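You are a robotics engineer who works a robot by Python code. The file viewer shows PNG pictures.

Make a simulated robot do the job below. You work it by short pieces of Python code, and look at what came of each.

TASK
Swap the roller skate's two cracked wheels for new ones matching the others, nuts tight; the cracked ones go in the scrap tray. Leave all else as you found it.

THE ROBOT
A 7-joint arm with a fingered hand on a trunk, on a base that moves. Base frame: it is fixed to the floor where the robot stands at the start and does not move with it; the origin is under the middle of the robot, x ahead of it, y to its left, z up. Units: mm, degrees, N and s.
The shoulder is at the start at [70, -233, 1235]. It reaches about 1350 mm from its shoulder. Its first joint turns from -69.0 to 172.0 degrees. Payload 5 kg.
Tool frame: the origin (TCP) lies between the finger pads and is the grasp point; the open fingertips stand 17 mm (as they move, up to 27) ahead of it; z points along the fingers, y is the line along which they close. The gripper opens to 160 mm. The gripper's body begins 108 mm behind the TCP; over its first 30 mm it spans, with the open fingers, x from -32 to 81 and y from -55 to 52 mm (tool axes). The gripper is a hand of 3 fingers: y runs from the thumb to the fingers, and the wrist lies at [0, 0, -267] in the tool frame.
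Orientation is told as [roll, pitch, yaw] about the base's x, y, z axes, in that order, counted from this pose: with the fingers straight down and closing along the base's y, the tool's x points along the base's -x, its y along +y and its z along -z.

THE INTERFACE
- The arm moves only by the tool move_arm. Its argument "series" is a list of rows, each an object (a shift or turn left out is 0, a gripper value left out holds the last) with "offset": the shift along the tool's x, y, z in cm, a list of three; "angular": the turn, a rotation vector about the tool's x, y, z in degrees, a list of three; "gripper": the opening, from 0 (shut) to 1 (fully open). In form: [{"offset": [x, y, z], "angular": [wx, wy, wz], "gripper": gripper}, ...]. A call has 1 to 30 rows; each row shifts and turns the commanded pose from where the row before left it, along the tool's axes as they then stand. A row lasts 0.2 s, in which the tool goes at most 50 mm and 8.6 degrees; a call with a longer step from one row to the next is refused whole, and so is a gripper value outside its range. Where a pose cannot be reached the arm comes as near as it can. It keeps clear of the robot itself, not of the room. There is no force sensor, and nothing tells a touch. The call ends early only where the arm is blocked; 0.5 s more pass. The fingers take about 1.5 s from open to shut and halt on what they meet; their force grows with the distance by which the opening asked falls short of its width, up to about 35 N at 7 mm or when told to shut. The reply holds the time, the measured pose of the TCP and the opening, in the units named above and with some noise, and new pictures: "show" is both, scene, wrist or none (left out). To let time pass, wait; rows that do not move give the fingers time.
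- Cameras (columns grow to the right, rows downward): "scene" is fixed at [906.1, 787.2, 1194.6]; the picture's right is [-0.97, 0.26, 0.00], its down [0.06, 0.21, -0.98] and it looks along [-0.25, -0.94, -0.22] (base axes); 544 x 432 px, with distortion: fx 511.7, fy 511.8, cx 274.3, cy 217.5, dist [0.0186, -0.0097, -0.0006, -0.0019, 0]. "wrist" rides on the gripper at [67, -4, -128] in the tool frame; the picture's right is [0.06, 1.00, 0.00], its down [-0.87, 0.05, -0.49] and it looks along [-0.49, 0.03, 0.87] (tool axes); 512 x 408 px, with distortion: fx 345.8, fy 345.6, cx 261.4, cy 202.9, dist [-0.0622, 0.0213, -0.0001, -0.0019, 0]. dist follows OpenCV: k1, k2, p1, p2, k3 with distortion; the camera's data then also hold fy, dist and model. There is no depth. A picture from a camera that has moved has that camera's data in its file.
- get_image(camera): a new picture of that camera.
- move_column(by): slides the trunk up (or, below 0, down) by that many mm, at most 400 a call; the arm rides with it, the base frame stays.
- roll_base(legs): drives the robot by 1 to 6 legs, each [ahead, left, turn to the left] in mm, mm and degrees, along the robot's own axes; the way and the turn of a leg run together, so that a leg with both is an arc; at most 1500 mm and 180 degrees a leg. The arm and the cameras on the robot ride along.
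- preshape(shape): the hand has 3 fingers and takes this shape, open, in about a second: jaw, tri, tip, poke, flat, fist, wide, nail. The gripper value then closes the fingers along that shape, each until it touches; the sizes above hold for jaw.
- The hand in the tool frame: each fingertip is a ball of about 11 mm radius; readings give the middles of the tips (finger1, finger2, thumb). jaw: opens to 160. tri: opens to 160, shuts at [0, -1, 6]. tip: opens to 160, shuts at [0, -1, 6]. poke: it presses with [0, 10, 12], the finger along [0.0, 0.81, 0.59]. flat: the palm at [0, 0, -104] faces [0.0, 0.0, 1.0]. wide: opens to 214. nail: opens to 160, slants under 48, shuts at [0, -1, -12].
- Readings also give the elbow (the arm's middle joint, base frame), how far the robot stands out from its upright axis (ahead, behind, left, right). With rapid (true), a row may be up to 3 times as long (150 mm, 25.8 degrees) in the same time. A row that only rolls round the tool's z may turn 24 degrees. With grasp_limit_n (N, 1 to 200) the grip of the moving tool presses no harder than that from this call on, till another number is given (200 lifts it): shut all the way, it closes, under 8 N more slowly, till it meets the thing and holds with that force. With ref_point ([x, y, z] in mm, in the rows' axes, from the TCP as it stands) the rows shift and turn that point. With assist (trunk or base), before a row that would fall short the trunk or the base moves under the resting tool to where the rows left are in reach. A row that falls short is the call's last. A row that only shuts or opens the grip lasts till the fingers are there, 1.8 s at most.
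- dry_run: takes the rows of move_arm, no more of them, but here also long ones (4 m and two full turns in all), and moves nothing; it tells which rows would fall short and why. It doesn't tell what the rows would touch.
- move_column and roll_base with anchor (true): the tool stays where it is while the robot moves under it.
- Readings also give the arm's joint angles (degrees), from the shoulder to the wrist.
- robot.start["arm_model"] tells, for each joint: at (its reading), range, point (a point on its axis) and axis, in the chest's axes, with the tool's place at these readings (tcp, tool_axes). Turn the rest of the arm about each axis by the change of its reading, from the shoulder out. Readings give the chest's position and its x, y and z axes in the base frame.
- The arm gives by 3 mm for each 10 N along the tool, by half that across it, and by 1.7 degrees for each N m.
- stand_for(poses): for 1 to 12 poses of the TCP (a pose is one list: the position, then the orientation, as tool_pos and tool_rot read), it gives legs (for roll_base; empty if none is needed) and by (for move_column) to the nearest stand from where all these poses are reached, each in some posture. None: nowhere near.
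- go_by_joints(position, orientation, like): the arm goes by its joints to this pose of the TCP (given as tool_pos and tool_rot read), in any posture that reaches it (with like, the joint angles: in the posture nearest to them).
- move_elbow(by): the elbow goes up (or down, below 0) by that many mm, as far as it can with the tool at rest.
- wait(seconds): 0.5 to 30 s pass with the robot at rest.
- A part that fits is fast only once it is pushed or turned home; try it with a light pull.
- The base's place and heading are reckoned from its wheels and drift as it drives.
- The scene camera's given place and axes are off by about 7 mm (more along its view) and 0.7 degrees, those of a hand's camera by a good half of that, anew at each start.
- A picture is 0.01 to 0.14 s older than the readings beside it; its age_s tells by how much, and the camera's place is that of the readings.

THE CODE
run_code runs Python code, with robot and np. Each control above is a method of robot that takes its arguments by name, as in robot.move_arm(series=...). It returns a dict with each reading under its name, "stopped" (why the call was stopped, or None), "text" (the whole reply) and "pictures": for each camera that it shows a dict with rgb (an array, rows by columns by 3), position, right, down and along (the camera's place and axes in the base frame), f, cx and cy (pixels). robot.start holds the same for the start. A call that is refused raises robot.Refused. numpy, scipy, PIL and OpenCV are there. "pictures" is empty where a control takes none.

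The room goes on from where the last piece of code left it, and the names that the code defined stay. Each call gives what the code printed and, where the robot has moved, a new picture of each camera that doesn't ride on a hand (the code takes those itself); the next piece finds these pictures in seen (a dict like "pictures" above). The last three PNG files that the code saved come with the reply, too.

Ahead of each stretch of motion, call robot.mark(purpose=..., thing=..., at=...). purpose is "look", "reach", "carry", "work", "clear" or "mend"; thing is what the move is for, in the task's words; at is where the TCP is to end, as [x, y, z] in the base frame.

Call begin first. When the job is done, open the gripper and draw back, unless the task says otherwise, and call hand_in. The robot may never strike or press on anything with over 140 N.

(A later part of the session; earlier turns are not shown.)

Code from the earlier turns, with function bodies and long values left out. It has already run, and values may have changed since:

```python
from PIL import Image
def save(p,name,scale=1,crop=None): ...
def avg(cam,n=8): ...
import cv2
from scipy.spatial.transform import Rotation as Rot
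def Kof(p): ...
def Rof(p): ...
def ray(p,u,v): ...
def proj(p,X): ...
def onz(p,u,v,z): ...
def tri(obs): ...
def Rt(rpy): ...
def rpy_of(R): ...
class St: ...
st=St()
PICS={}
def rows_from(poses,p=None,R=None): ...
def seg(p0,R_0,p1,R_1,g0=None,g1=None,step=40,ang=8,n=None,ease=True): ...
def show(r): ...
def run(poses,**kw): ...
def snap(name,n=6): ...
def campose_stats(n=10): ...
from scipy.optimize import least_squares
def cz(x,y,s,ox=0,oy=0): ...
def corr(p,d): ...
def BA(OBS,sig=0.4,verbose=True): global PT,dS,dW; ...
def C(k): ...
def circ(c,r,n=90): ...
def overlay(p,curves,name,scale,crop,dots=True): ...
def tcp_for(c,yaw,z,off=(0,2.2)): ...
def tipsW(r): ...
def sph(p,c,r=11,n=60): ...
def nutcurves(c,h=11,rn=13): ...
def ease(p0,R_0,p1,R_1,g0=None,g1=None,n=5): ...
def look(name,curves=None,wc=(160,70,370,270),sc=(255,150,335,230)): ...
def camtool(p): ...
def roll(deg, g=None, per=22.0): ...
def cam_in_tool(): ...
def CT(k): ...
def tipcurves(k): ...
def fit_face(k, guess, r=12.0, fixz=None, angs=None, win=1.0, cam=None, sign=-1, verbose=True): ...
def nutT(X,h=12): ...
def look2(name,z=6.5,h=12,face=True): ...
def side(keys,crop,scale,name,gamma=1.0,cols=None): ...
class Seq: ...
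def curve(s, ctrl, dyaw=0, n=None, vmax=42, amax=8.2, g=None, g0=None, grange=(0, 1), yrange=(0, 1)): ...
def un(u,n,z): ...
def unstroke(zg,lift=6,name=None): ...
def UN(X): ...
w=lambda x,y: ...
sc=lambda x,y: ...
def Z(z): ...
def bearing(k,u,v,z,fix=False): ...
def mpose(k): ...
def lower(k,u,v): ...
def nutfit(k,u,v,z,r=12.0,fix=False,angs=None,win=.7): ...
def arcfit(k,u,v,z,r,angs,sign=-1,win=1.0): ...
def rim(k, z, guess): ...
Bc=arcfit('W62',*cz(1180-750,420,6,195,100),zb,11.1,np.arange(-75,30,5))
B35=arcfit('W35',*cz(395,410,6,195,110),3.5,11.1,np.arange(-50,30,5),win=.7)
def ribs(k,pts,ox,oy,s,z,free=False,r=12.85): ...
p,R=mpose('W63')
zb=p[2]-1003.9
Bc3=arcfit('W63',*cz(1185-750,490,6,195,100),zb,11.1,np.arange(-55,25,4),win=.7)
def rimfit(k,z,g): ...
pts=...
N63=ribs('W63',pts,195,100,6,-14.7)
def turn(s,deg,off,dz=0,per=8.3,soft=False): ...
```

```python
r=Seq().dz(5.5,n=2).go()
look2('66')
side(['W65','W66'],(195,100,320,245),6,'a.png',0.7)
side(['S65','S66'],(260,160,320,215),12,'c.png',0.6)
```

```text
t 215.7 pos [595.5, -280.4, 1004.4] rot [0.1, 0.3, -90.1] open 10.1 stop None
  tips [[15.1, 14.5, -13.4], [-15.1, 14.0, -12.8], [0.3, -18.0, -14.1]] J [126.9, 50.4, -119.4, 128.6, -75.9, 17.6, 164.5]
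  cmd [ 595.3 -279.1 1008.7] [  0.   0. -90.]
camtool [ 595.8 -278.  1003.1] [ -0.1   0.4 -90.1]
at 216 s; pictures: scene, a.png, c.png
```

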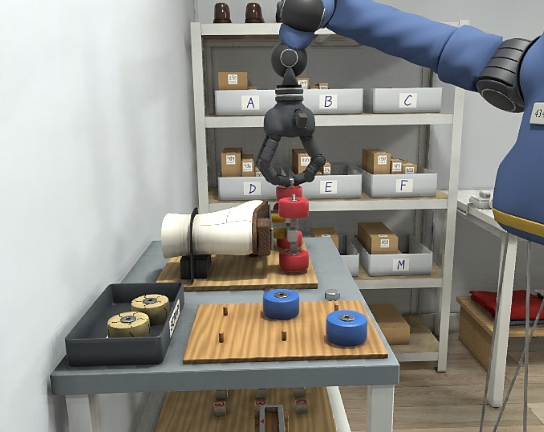

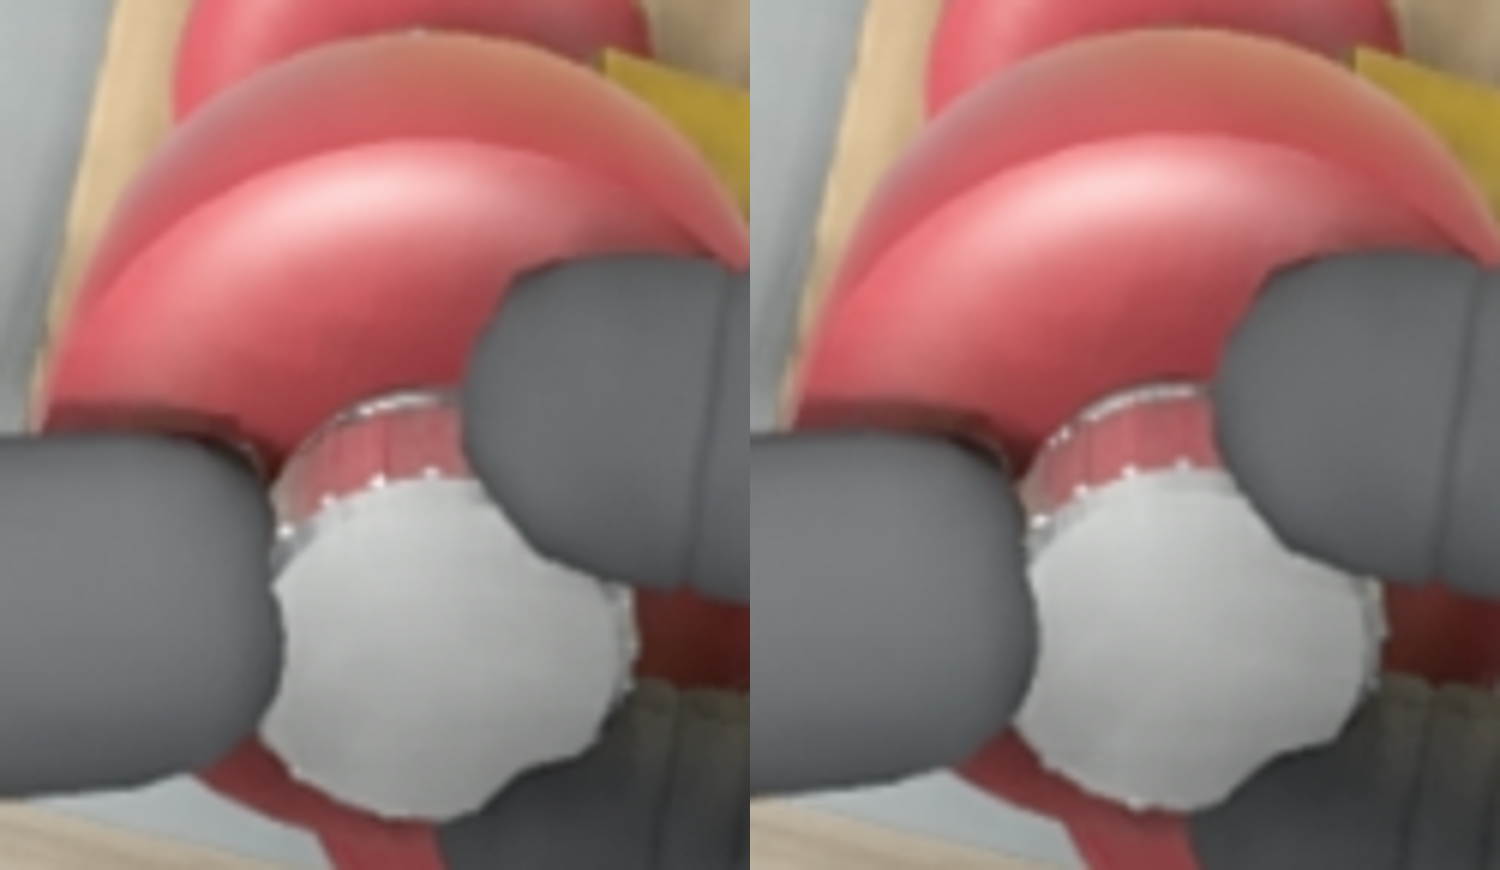

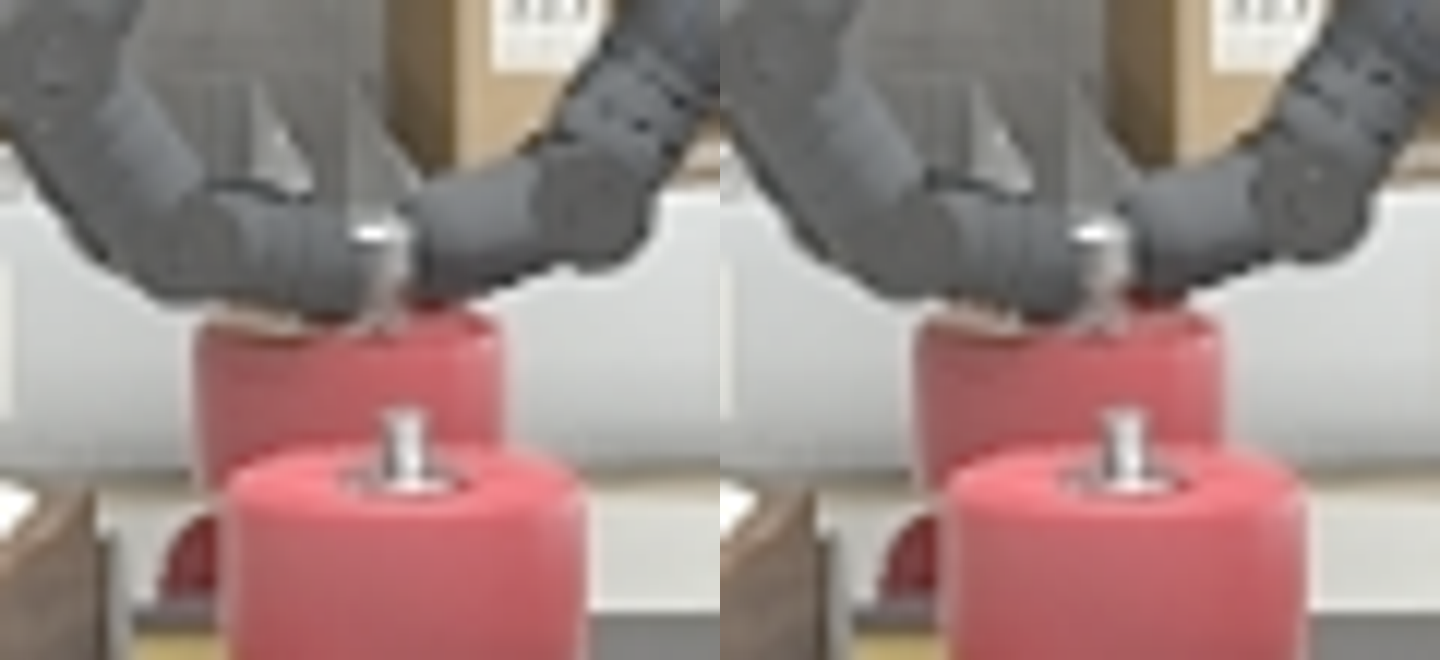

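```python
def onstroke(c,zg,name,deg=326,wind=326):
    r=Seq().grip(33).to([c[0],c[1],zg],n=1).roll(wind).grip(0).rest(3).go()
    t=np.array(r['fingertips']); snap(name+'a')
    if abs(t[0,1]-t[1,1])<5 and r['opening']<19:
        if deg:
            Seq().roll(-deg,per=22,soft=True).go(); snap(name+'b')
        return True
    print('grip doubtful'); return False
C2=(598.8,-280.8)
ok=onstroke(C2,1005.8,'W67')
if ok: ok=onstroke(C2,1005.2,'W68')
PICS['S68']=avg('scene',10)
side([k for k in ['W67a','W67b','W68a','W68b'] if k in PICS],(205,145,315,245),6,'a.png',0.7,2)
side(['S66','S68'],(260,160,320,215),12,'c.png',0.6)
```

```text
t 222.7 pos [597.6, -280.6, 1004.8] rot [-0.3, 0.3, -123.9] open 10.2 stop None
  tips [[15.0, 14.1, -12.8], [-15.5, 11.7, -13.1], [0.1, -21.2, -14.7]] J [135.6, 46.4, -131.8, 128.5, -66.8, 19.4, -161.1]
  cmd [ 598.8 -280.8 1005.8] [   0.    0. -124.]
t 226.6 pos [598.1, -280.5, 1003.5] rot [-0.1, 0.3, -90.0] open 9.2 stop None
  tips [[15.2, 12.9, -12.6], [-15.5, 11.7, -13.1], [-0.8, -19.4, -14.1]] J [127.0, 50.4, -119.9, 128.2, -75.6, 17.6, 164.0]
  cmd [ 598.8 -280.8 1005.8] [  0.   0. -90.]
t 234.0 pos [599.2, -280.3, 1003.3] rot [-0.3, -0.1, -123.6] open 9.7 stop None
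  tips [[15.6, 11.4, -12.9], [-15.1, 12.9, -11.6], [0.0, -20.8, -13.9]] J [135.0, 46.4, -131.1, 128.3, -67.4, 19.4, -161.6]
  cmd [ 598.8 -280.8 1005.2] [   0.    0. -124.]
t 237.8 pos [600.0, -279.0, 1003.3] rot [0.2, -0.2, -90.0] open 8.3 stop None
  tips [[15.3, 11.2, -11.7], [-15.1, 12.9, -11.6], [0.1, -21.2, -12.6]] J [126.7, 50.2, -119.5, 128.3, -76.1, 17.2, 164.3]
  cmd [ 598.8 -280.8 1005.2] [  0.   0. -90.]
at 238 s; pictures: scene, a.png, c.png
```

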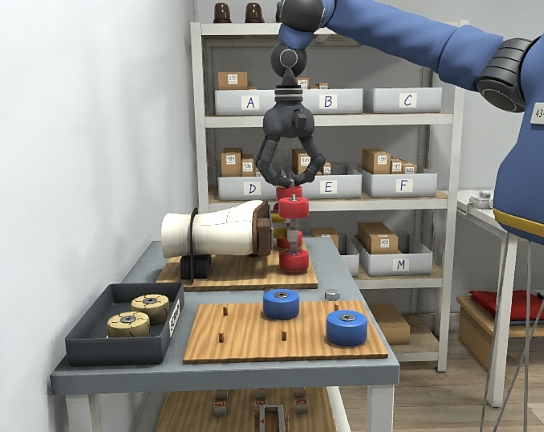

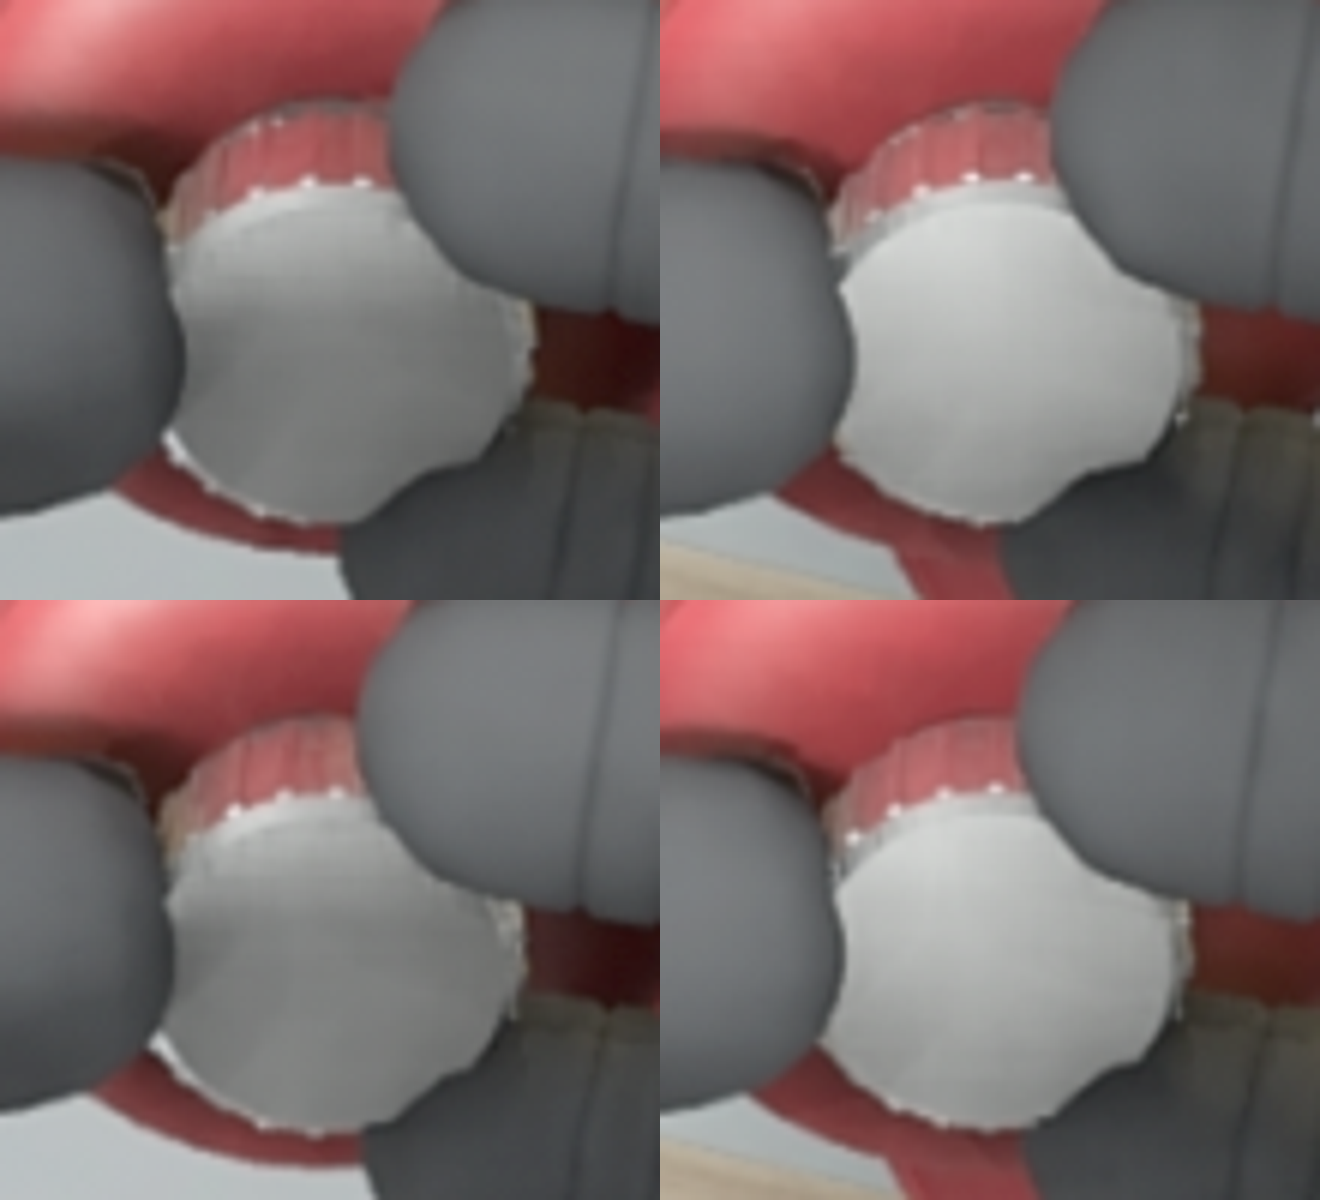

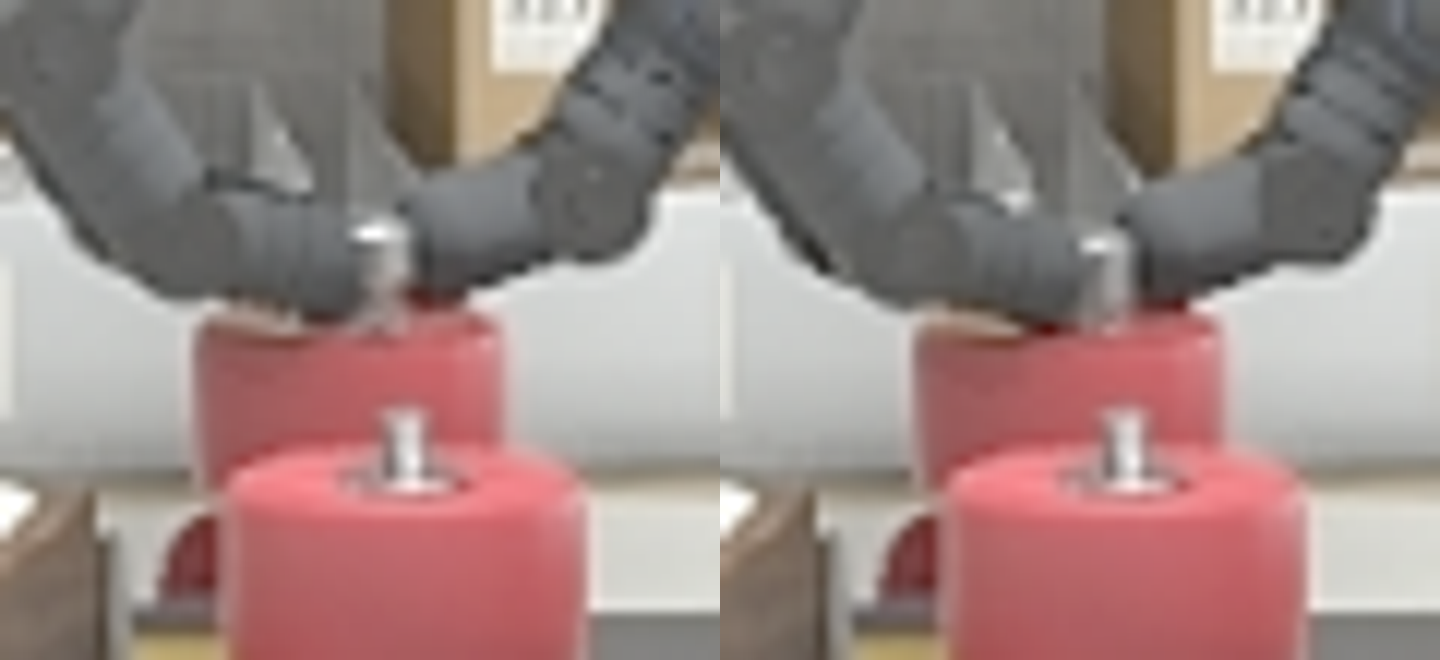

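```python
ok=onstroke(C2,1004.6,'W69')
PICS['S69']=avg('scene',10)
side([k for k in ['W69a','W69b'] if k in PICS],(205,145,315,245),6,'a.png',0.7,2)
side(['S27','S29','S68','S69'],(274,170,304,200),12,'c.png',0.6)
```

```text
t 244.9 pos [599.5, -278.9, 1003.7] rot [-0.2, 0.0, -123.5] open 10.6 stop None
  tips [[15.5, 12.9, -12.2], [-15.3, 14.1, -12.0], [0.6, -20.2, -14.4]] J [135.4, 46.2, -131.8, 128.5, -66.8, 19.4, -161.5]
  cmd [ 598.8 -280.8 1004.6] [   0.    0. -124.]
t 248.7 pos [597.8, -280.1, 1001.9] rot [0.0, 0.2, -90.0] open 10.0 stop None
  tips [[15.6, 12.2, -11.9], [-14.7, 12.9, -12.1], [0.6, -20.2, -14.4]] J [126.9, 50.4, -119.5, 128.3, -76.0, 17.6, 164.0]
  cmd [ 598.8 -280.8 1004.6] [  0.   0. -90.]
at 249 s; pictures: scene, a.png, c.png
```

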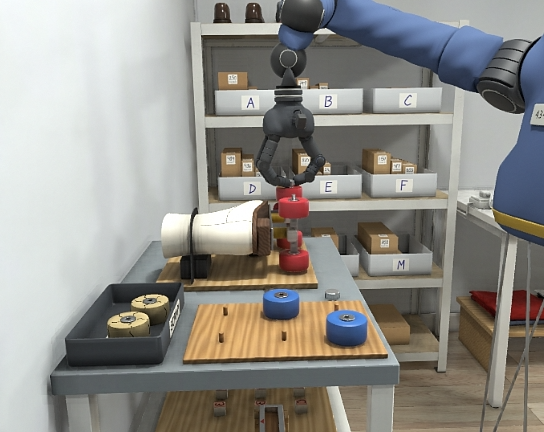

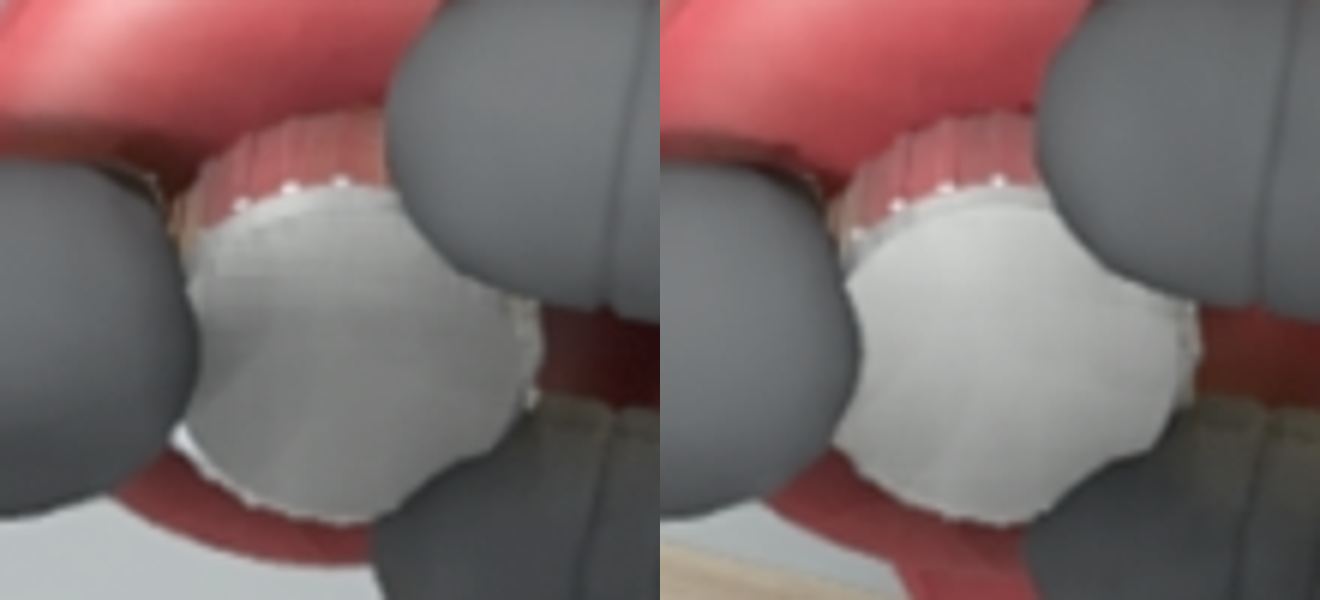

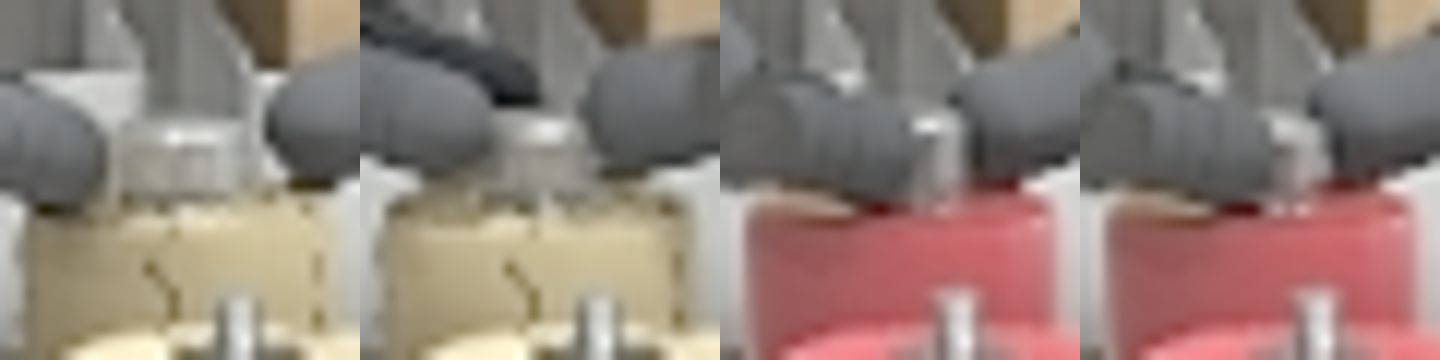

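```python
def ribphase(k,X=None):
    c=CT(k); g=PICS[k]['rgb'].astype(float)[:,:,1:].mean(2)
    # the ribs' bright tops along the near rim: returns their image columns
    u0,u1,v0,v1=238,272,166,190
    sub=g[v0:v1,u0:u1]; from scipy.ndimage import gaussian_filter, maximum_filter
    big=cv2.resize(sub,None,fx=6,fy=6,interpolation=cv2.INTER_CUBIC)
    gy,gx=np.gradient(gaussian_filter(big,4)); gxx=np.gradient(gx,axis=1); gyy=np.gradient(gy,axis=0); gxy=np.gradient(gx,axis=0)
    d=np.where(gxx+gyy<0,gxx*gyy-gxy**2,0); m=(d==maximum_filter(d,25))&(d>0.15*d.max())
    vv,uu=np.nonzero(m); o=np.argsort(uu); return [(round(u0+uu[i]/6,1),round(v0+vv[i]/6,1)) for i in o]
for k in ['W67a','W67b','W68a','W68b','W69a','W69b']: print(k,ribphase(k))
ok=onstroke(C2,1003.8,'W70',deg=0)
print(ribphase('W70a'))
if ok:
    Seq().roll(-127.5,per=20,soft=True).go(); snap('W70b'); print(ribphase('W70b'))
    side(['W70a','W70b'],(205,145,315,245),6,'a.png',0.7,2)
```

```text
W67a [(np.float64(247.3), np.float64(166.3)), (np.float64(247.7), np.float64(177.3)), (np.float64(256.3), np.float64(175.3)), (np.float64(265.2), np.float64(175.3))]
W67b [(np.float64(240.5), np.float64(180.8)), (np.float64(248.5), np.float64(176.7)), (np.float64(257.0), np.float64(174.5)), (np.float64(265.7), np.float64(174.5))]
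W68a [(np.float64(244.0), np.float64(180.2)), (np.float64(252.2), np.float64(177.7)), (np.float64(261.0), np.float64(177.2))]
W68b [(np.float64(244.0), np.float64(180.0)), (np.float64(252.3), np.float64(177.3)), (np.float64(260.8), np.float64(176.3))]
W69a [(np.float64(245.2), np.float64(179.0)), (np.float64(253.2), np.float64(176.3)), (np.float64(261.8), np.float64(175.3))]
W69b [(np.float64(244.5), np.float64(179.2)), (np.float64(252.7), np.float64(176.3)), (np.float64(261.3), np.float64(175.2))]
t 255.0 pos [600.7, -280.2, 1004.0] rot [-0.1, 0.1, -123.5] open 13.8 stop None
  tips [[15.3, 13.0, -11.6], [-15.1, 13.6, -11.8], [-0.2, -25.3, -13.0]] J [135.1, 46.3, -131.5, 128.3, -67.0, 19.1, -161.7]
  cmd [ 598.8 -280.8 1003.8] [   0.    0. -124.]
[(np.float64(245.2), np.float64(177.5)), (np.float64(253.7), np.float64(176.2)), (np.float64(262.3), np.float64(176.5)), (np.float64(270.5), np.float64(178.7))]
t 257.1 pos [598.5, -281.8, 1001.8] rot [-0.2, 0.0, 109.0] open 9.5 stop None
  tips [[15.3, 10.3, -13.1], [-15.3, 13.0, -11.8], [-0.5, -20.6, -13.4]] J [131.6, 48.5, -126.5, 128.5, -70.9, 18.0, -34.4]
  cmd [ 598.8 -280.8 1003.8] [  0.    0.  108.5]
[(np.float64(241.3), np.float64(172.5)), (np.float64(248.0), np.float64(180.7)), (np.float64(263.8), np.float64(178.3)), (np.float64(269.0), np.float64(186.3))]
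at 257 s; pictures: scene, a.png
```

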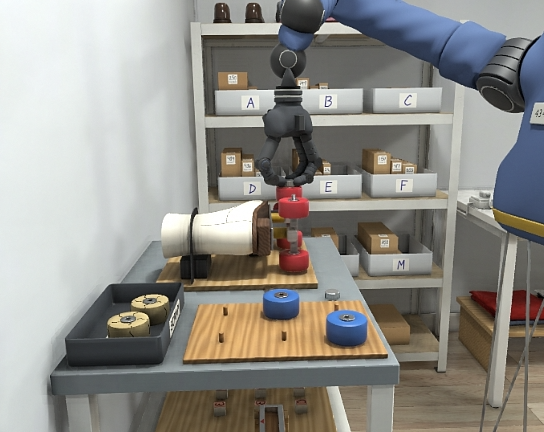

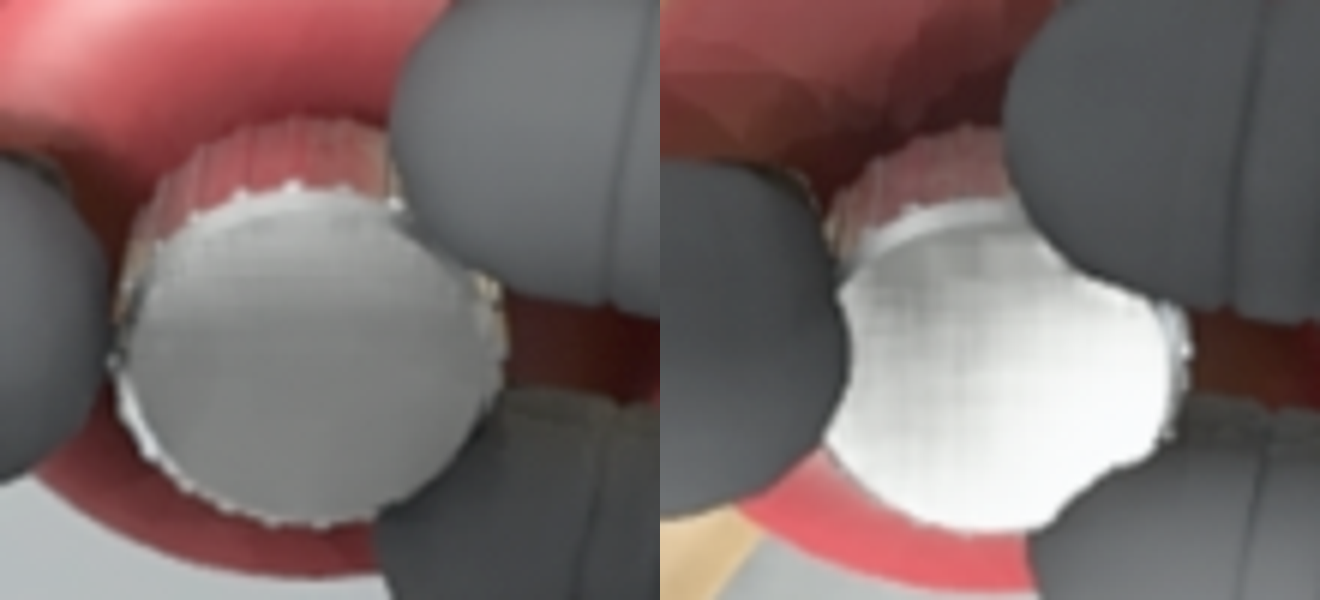

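```python
import inspect
print(st.p, rpy_of(st.R))
print({k:v for k,v in st.last.items() if k not in ('text','pictures')})
print([k for k in PICS][-20:])
```

```text
[ 598.8 -280.8 1003.8] [  0.    0.  108.5]
{'stopped': None, 'time': 257.1, 'tool_pos': [598.5, -281.8, 1001.8], 'tool_rot': [-0.2, 0.0, 109.0], 'opening': 9.5, 'shape': 'nail', 'fingertips': [[15.3, 10.3, -13.1], [-15.3, 13.0, -11.8], [-0.5, -20.6, -13.4]], 'joint angles': [131.6, 48.5, -126.5, 128.5, -70.9, 18.0, -34.4], 'elbow': [378.5, -636.8, 1480.4], "joints allow a turn about the tool's z of": [200.0, -130.0], 'trunk travel left (down, up)': [-625.0, 315.0], 'robot x, y, heading': [-1.4, -2.0, -0.1], 'stands out': [686.0, 280.0, 280.0, 736.0], 'chest position': [4.1, -5.7, 1235.9], 'chest axes': [[1.0, 0.0, -0.0039], [0.0, 1.0, 0.0049], [0.0039, -0.0049, 1.0]]}
['W62', 'S62', 'W63', 'S63', 'W64', 'S64', 'W65', 'S65', 'W66', 'S66', 'W67a', 'W67b', 'W68a', 'W68b', 'S68', 'W69a', 'W69b', 'S69', 'W70a', 'W70b']
at 257 s; pictures: none, as the robot has not moved
```

```python
side(['W69a','W69b','W70a','W70b'],(185,115,335,245),4,'a.png',0.7,2)
Sx=avg('scene',10);PICS['S70']=Sx
side(['S68','S69','S70'],(255,160,335,230),6,'b.png',0.8,3)
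Image.fromarray(Sx['rgb'].astype(np.uint8)).resize((1088,864),Image.BICUBIC).save('c.png')
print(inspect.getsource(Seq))
```

```text
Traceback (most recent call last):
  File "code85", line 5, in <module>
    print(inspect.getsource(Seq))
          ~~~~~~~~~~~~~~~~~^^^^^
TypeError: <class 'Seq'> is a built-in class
at 257 s; pictures: a.png, b.png, c.png
```

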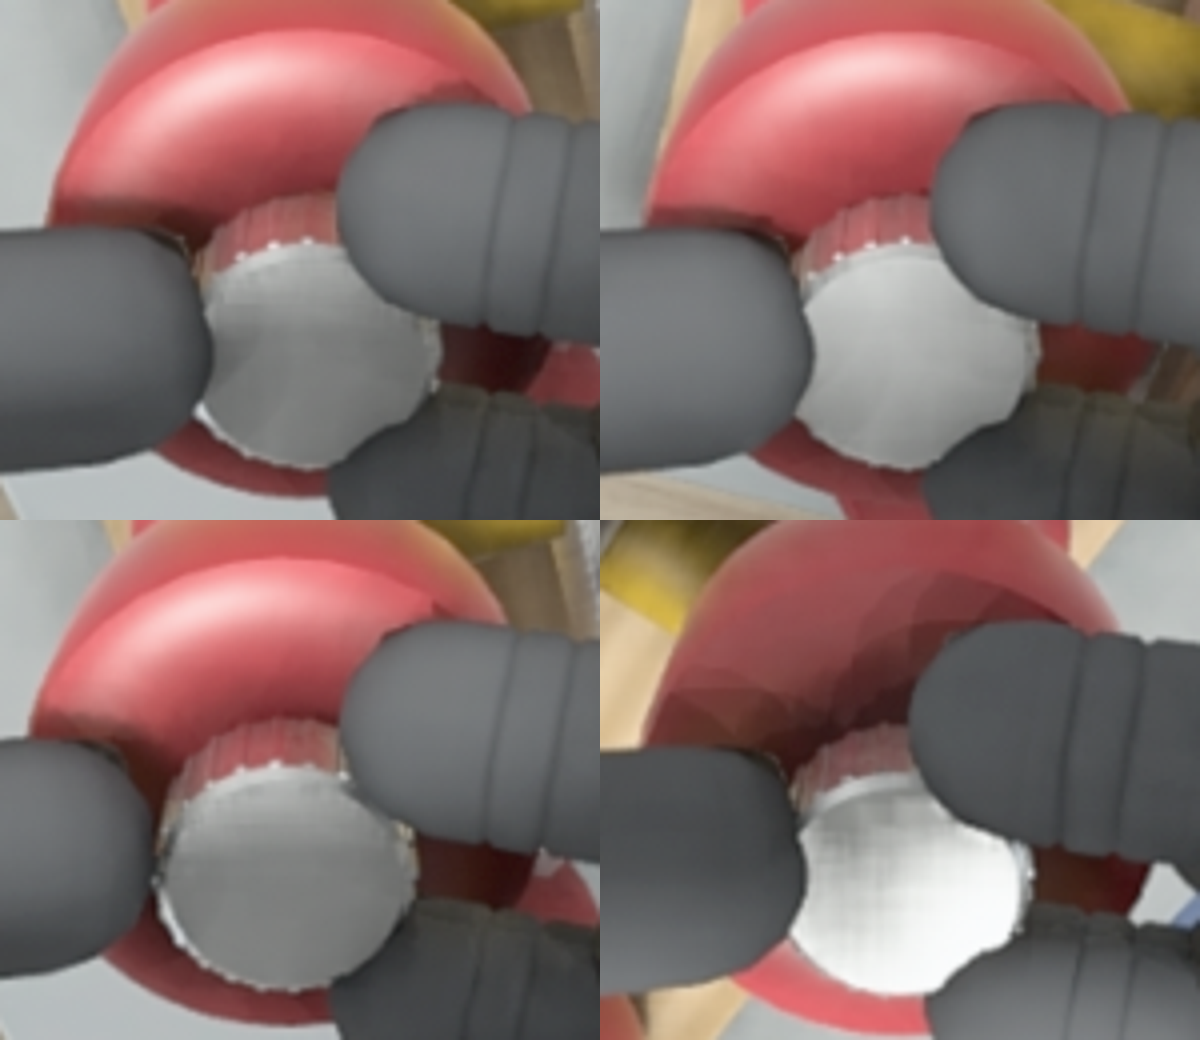

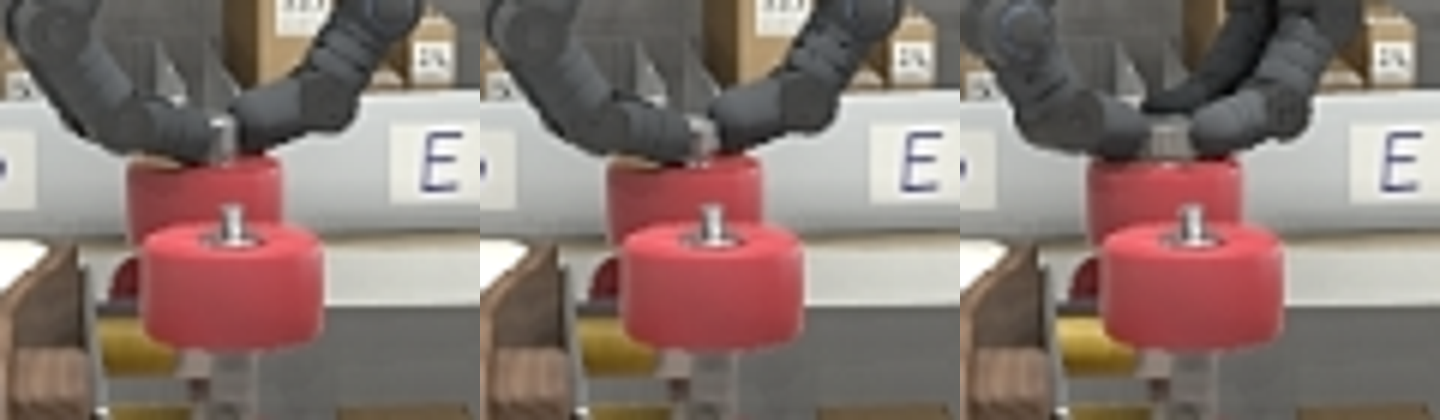

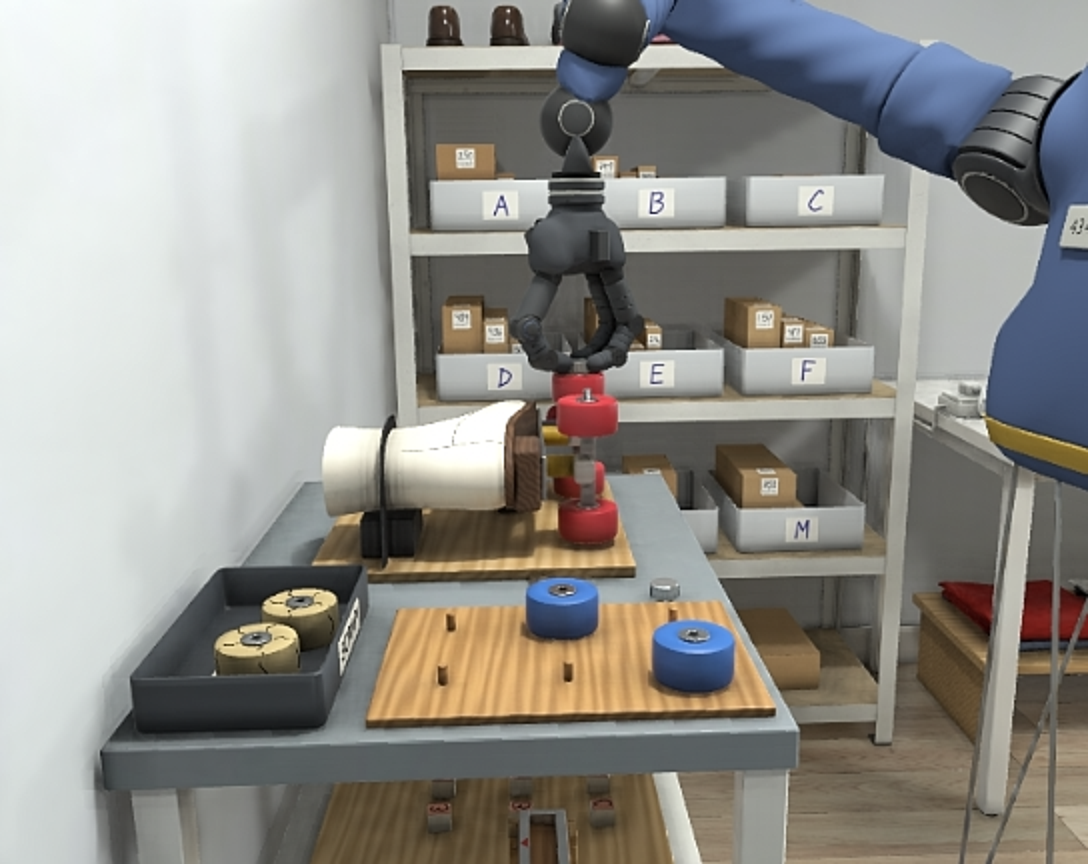

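```python
robot.mark(purpose="work",thing="tighten the nut on the far axle",at=[598.8,-280.8,1003.8])
r=Seq().roll(-37.5,per=10).go(); snap('W70c',10)
print(r['fingertips'],r['opening'],r['tool_pos'],r['tool_rot'])
print(ribphase('W70b'),ribphase('W70c'))
side(['W70b','W70c'],(215,150,305,245),7,'a.png',0.7,2)
```

```text
t 258.3 pos [597.7, -280.0, 1002.8] rot [0.3, -0.4, 71.4] open 9.1 stop None
  tips [[14.5, 10.1, -11.7], [-15.0, 13.8, -11.7], [-0.5, -20.6, -13.4]] J [130.9, 48.8, -125.5, 128.3, -71.6, 18.4, 2.8]
  cmd [ 598.8 -280.8 1003.8] [ 0.  0. 71.]
[[14.5, 10.1, -11.7], [-15.0, 13.8, -11.7], [-0.5, -20.6, -13.4]] 9.1 [597.7, -280.0, 1002.8] [0.3, -0.4, 71.4]
[(np.float64(241.3), np.float64(172.5)), (np.float64(248.0), np.float64(180.7)), (np.float64(263.8), np.float64(178.3)), (np.float64(269.0), np.float64(186.3))] [(np.float64(243.8), np.float64(183.0)), (np.float64(247.3), np.float64(180.5)), (np.float64(255.7), np.float64(177.8)), (np.float64(266.8), np.float64(183.3))]
at 258 s; pictures: scene, a.png
```

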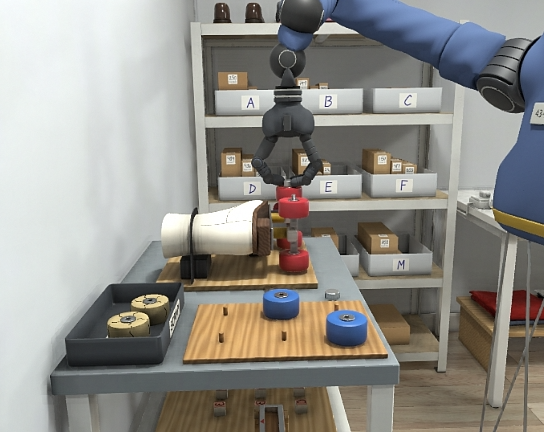

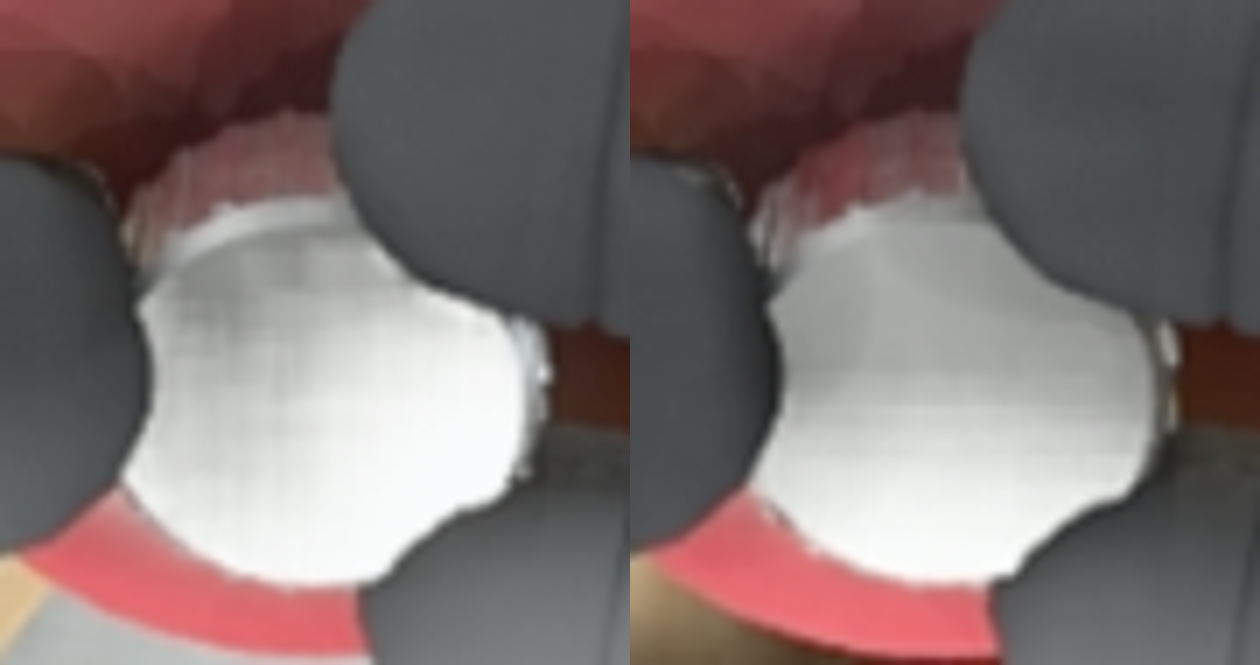

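```python
r=Seq().roll(-52.5,per=11).go(); snap('W70d',10)
print(ribphase('W70c'),ribphase('W70d'))
side(['W70c','W70d'],(215,150,305,245),7,'a.png',0.7,2)
```

```text
t 259.6 pos [596.9, -280.1, 1001.2] rot [0.3, -0.1, 19.0] open 9.0 stop None
  tips [[14.5, 10.1, -11.7], [-15.0, 13.8, -11.7], [-0.5, -20.6, -13.4]] J [129.2, 49.5, -123.2, 128.4, -73.2, 17.8, 55.3]
  cmd [ 598.8 -280.8 1003.8] [ 0.   0.  18.5]
[(np.float64(243.8), np.float64(183.0)), (np.float64(247.3), np.float64(180.5)), (np.float64(255.7), np.float64(177.8)), (np.float64(266.8), np.float64(183.3))] [(np.float64(239.8), np.float64(189.5)), (np.float64(241.5), np.float64(171.8)), (np.float64(247.3), np.float64(184.5)), (np.float64(247.7), np.float64(180.5)), (np.float64(248.7), np.float64(168.0)), (np.float64(261.2), np.float64(178.7)), (np.float64(262.3), np.float64(173.8)), (np.float64(264.5), np.float64(179.0)), (np.float64(266.2), np.float64(182.5))]
at 260 s; pictures: scene, a.png
```

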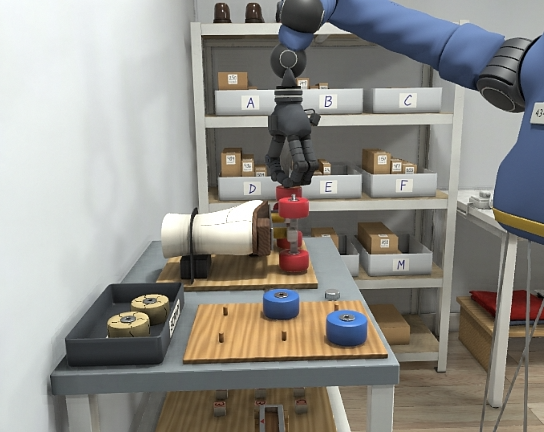

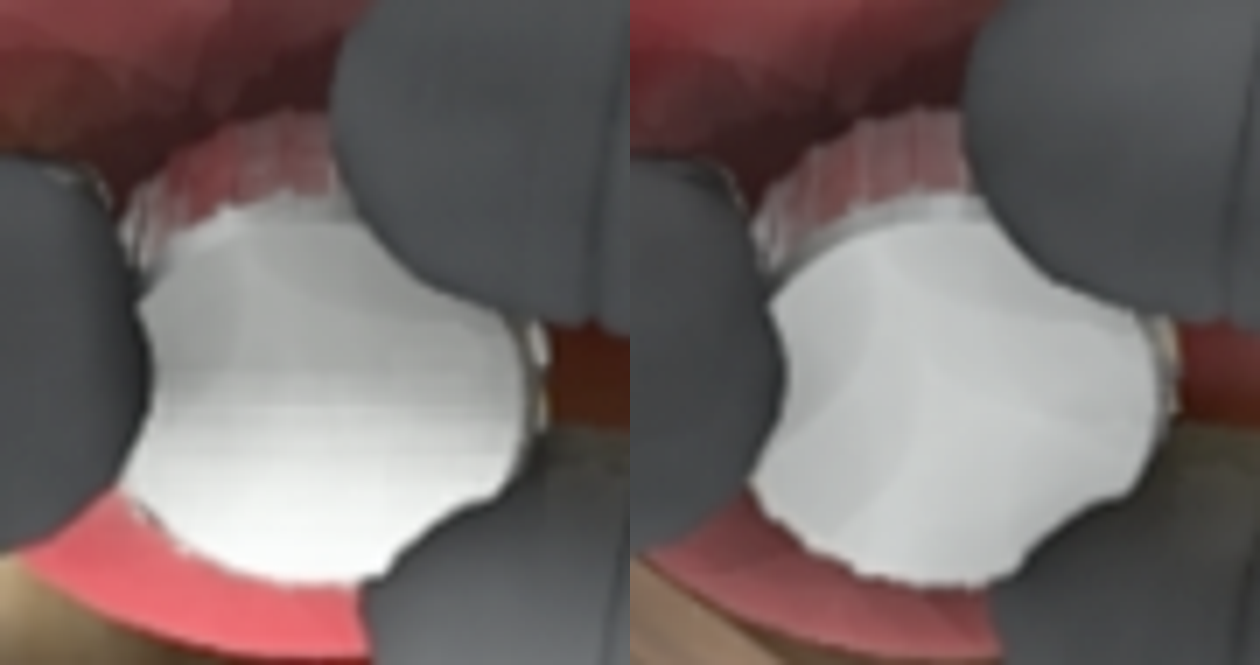

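```python
r=Seq().roll(-52.5,per=11).go(); snap('W70e',10)
side(['W70d','W70e'],(215,150,305,245),7,'a.png',0.7,2)
```

```text
t 261.0 pos [596.4, -279.0, 1001.6] rot [0.3, -0.1, -33.0] open 8.1 stop None
  tips [[15.1, 8.0, -12.7], [-15.0, 15.1, -11.6], [-0.5, -20.6, -13.4]] J [128.1, 49.9, -121.5, 128.6, -74.4, 17.2, 107.5]
  cmd [ 598.8 -280.8 1003.8] [  0.   0. -34.]
at 261 s; pictures: scene, a.png
```

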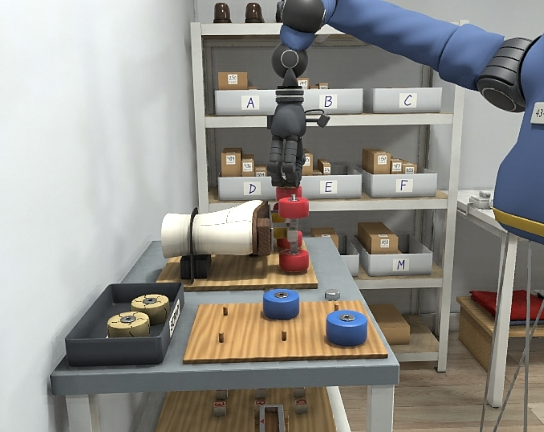

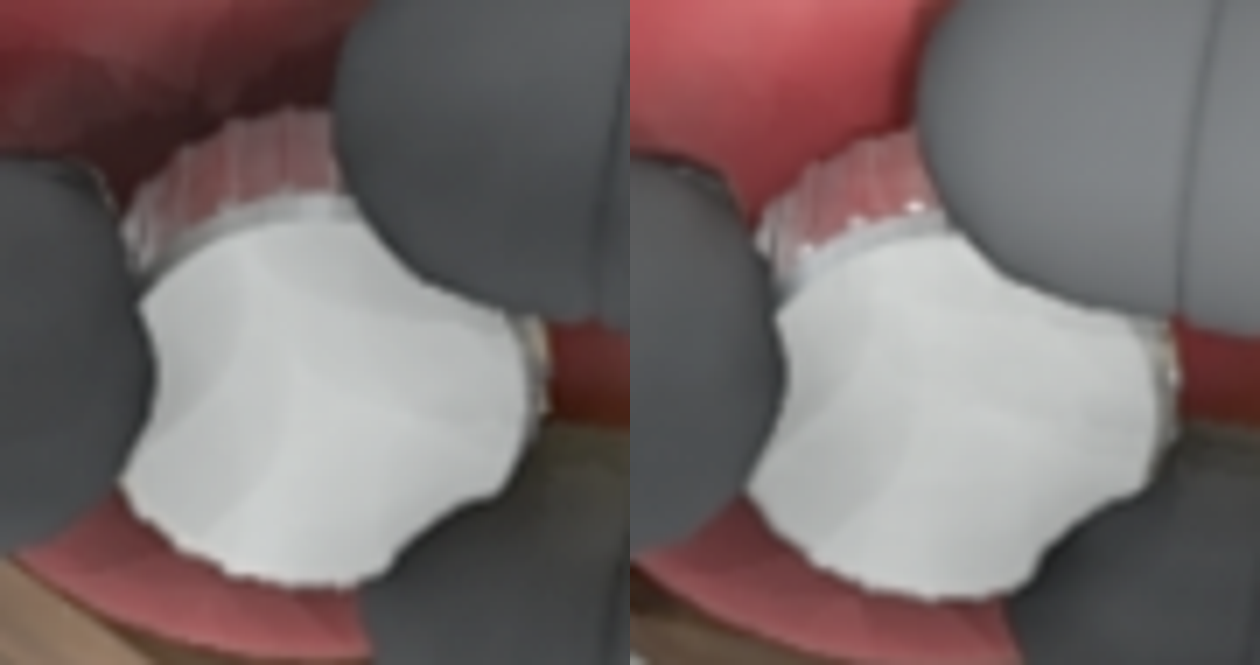

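```python
r=Seq().roll(-22.5,per=7.5).go(); snap('W70f',10)
side(['W70e','W70f'],(215,150,305,245),7,'a.png',0.7,2)
```

```text
t 261.9 pos [596.1, -276.6, 1002.8] rot [0.1, -0.2, -55.6] open 7.5 stop None
  tips [[15.6, 3.6, -13.9], [-14.8, 16.1, -12.3], [0.3, -20.1, -14.8]] J [127.4, 49.8, -120.6, 128.6, -75.1, 17.2, 130.3]
  cmd [ 598.8 -280.8 1003.8] [  0.    0.  -56.5]
at 262 s; pictures: scene, a.png
```

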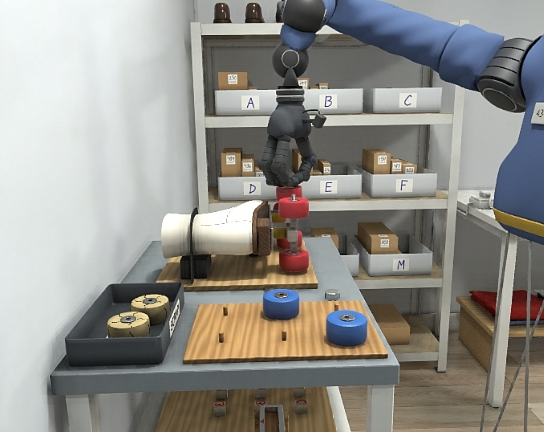

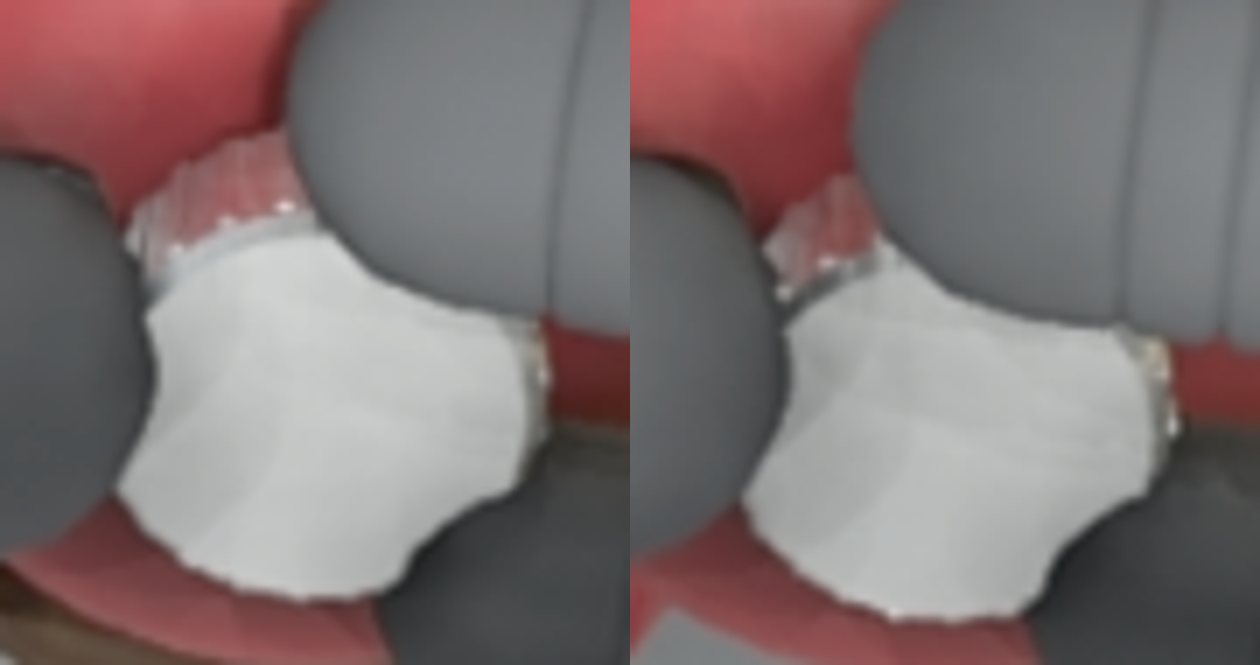

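```python
r=Seq().grip(33).roll(42,per=21).go(); snap('W71o',10)
r=Seq().grip(0).rest(3).go(); snap('W71a',10)
r=Seq().roll(-10,per=10).go(); snap('W71b',10)
r=Seq().roll(-10,per=10).go(); snap('W71c',10)
side(['W71o','W71a','W71b','W71c'],(215,150,305,245),6,'a.png',0.7,2)
```

```text
t 264.0 pos [598.7, -279.7, 1001.7] rot [0.2, -0.1, -13.8] open 34.1 stop None
  tips [[14.3, 27.1, -12.5], [-15.9, 26.7, -11.5], [-0.7, -27.9, -13.9]] J [128.8, 49.6, -122.1, 128.3, -74.1, 17.7, 88.0]
  cmd [ 598.8 -280.8 1003.8] [  0.    0.  -14.5]
t 266.1 pos [599.0, -279.3, 1001.9] rot [0.5, -0.2, -14.1] open 12.0 stop None
  tips [[15.0, 13.3, -11.8], [-15.0, 13.0, -12.1], [0.7, -21.3, -13.5]] J [128.7, 49.9, -122.1, 128.4, -73.9, 17.7, 88.3]
  cmd [ 598.8 -280.8 1003.8] [  0.    0.  -14.5]
t 266.7 pos [598.3, -278.8, 1002.7] rot [0.5, 0.0, -23.6] open 11.2 stop None
  tips [[15.0, 11.8, -12.2], [-15.0, 13.4, -12.1], [-0.2, -21.5, -13.5]] J [128.7, 49.8, -122.1, 128.4, -73.9, 17.8, 97.9]
  cmd [ 598.8 -280.8 1003.8] [  0.    0.  -24.5]
t 267.3 pos [598.8, -279.0, 1002.8] rot [0.5, 0.1, -33.2] open 11.2 stop None
  tips [[16.1, 11.5, -12.1], [-15.4, 15.3, -11.8], [-0.3, -21.1, -13.8]] J [128.2, 50.0, -121.4, 128.4, -74.4, 17.6, 107.5]
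  cmd [ 598.8 -280.8 1003.8] [  0.    0.  -34.5]
at 267 s; pictures: scene, a.png
```

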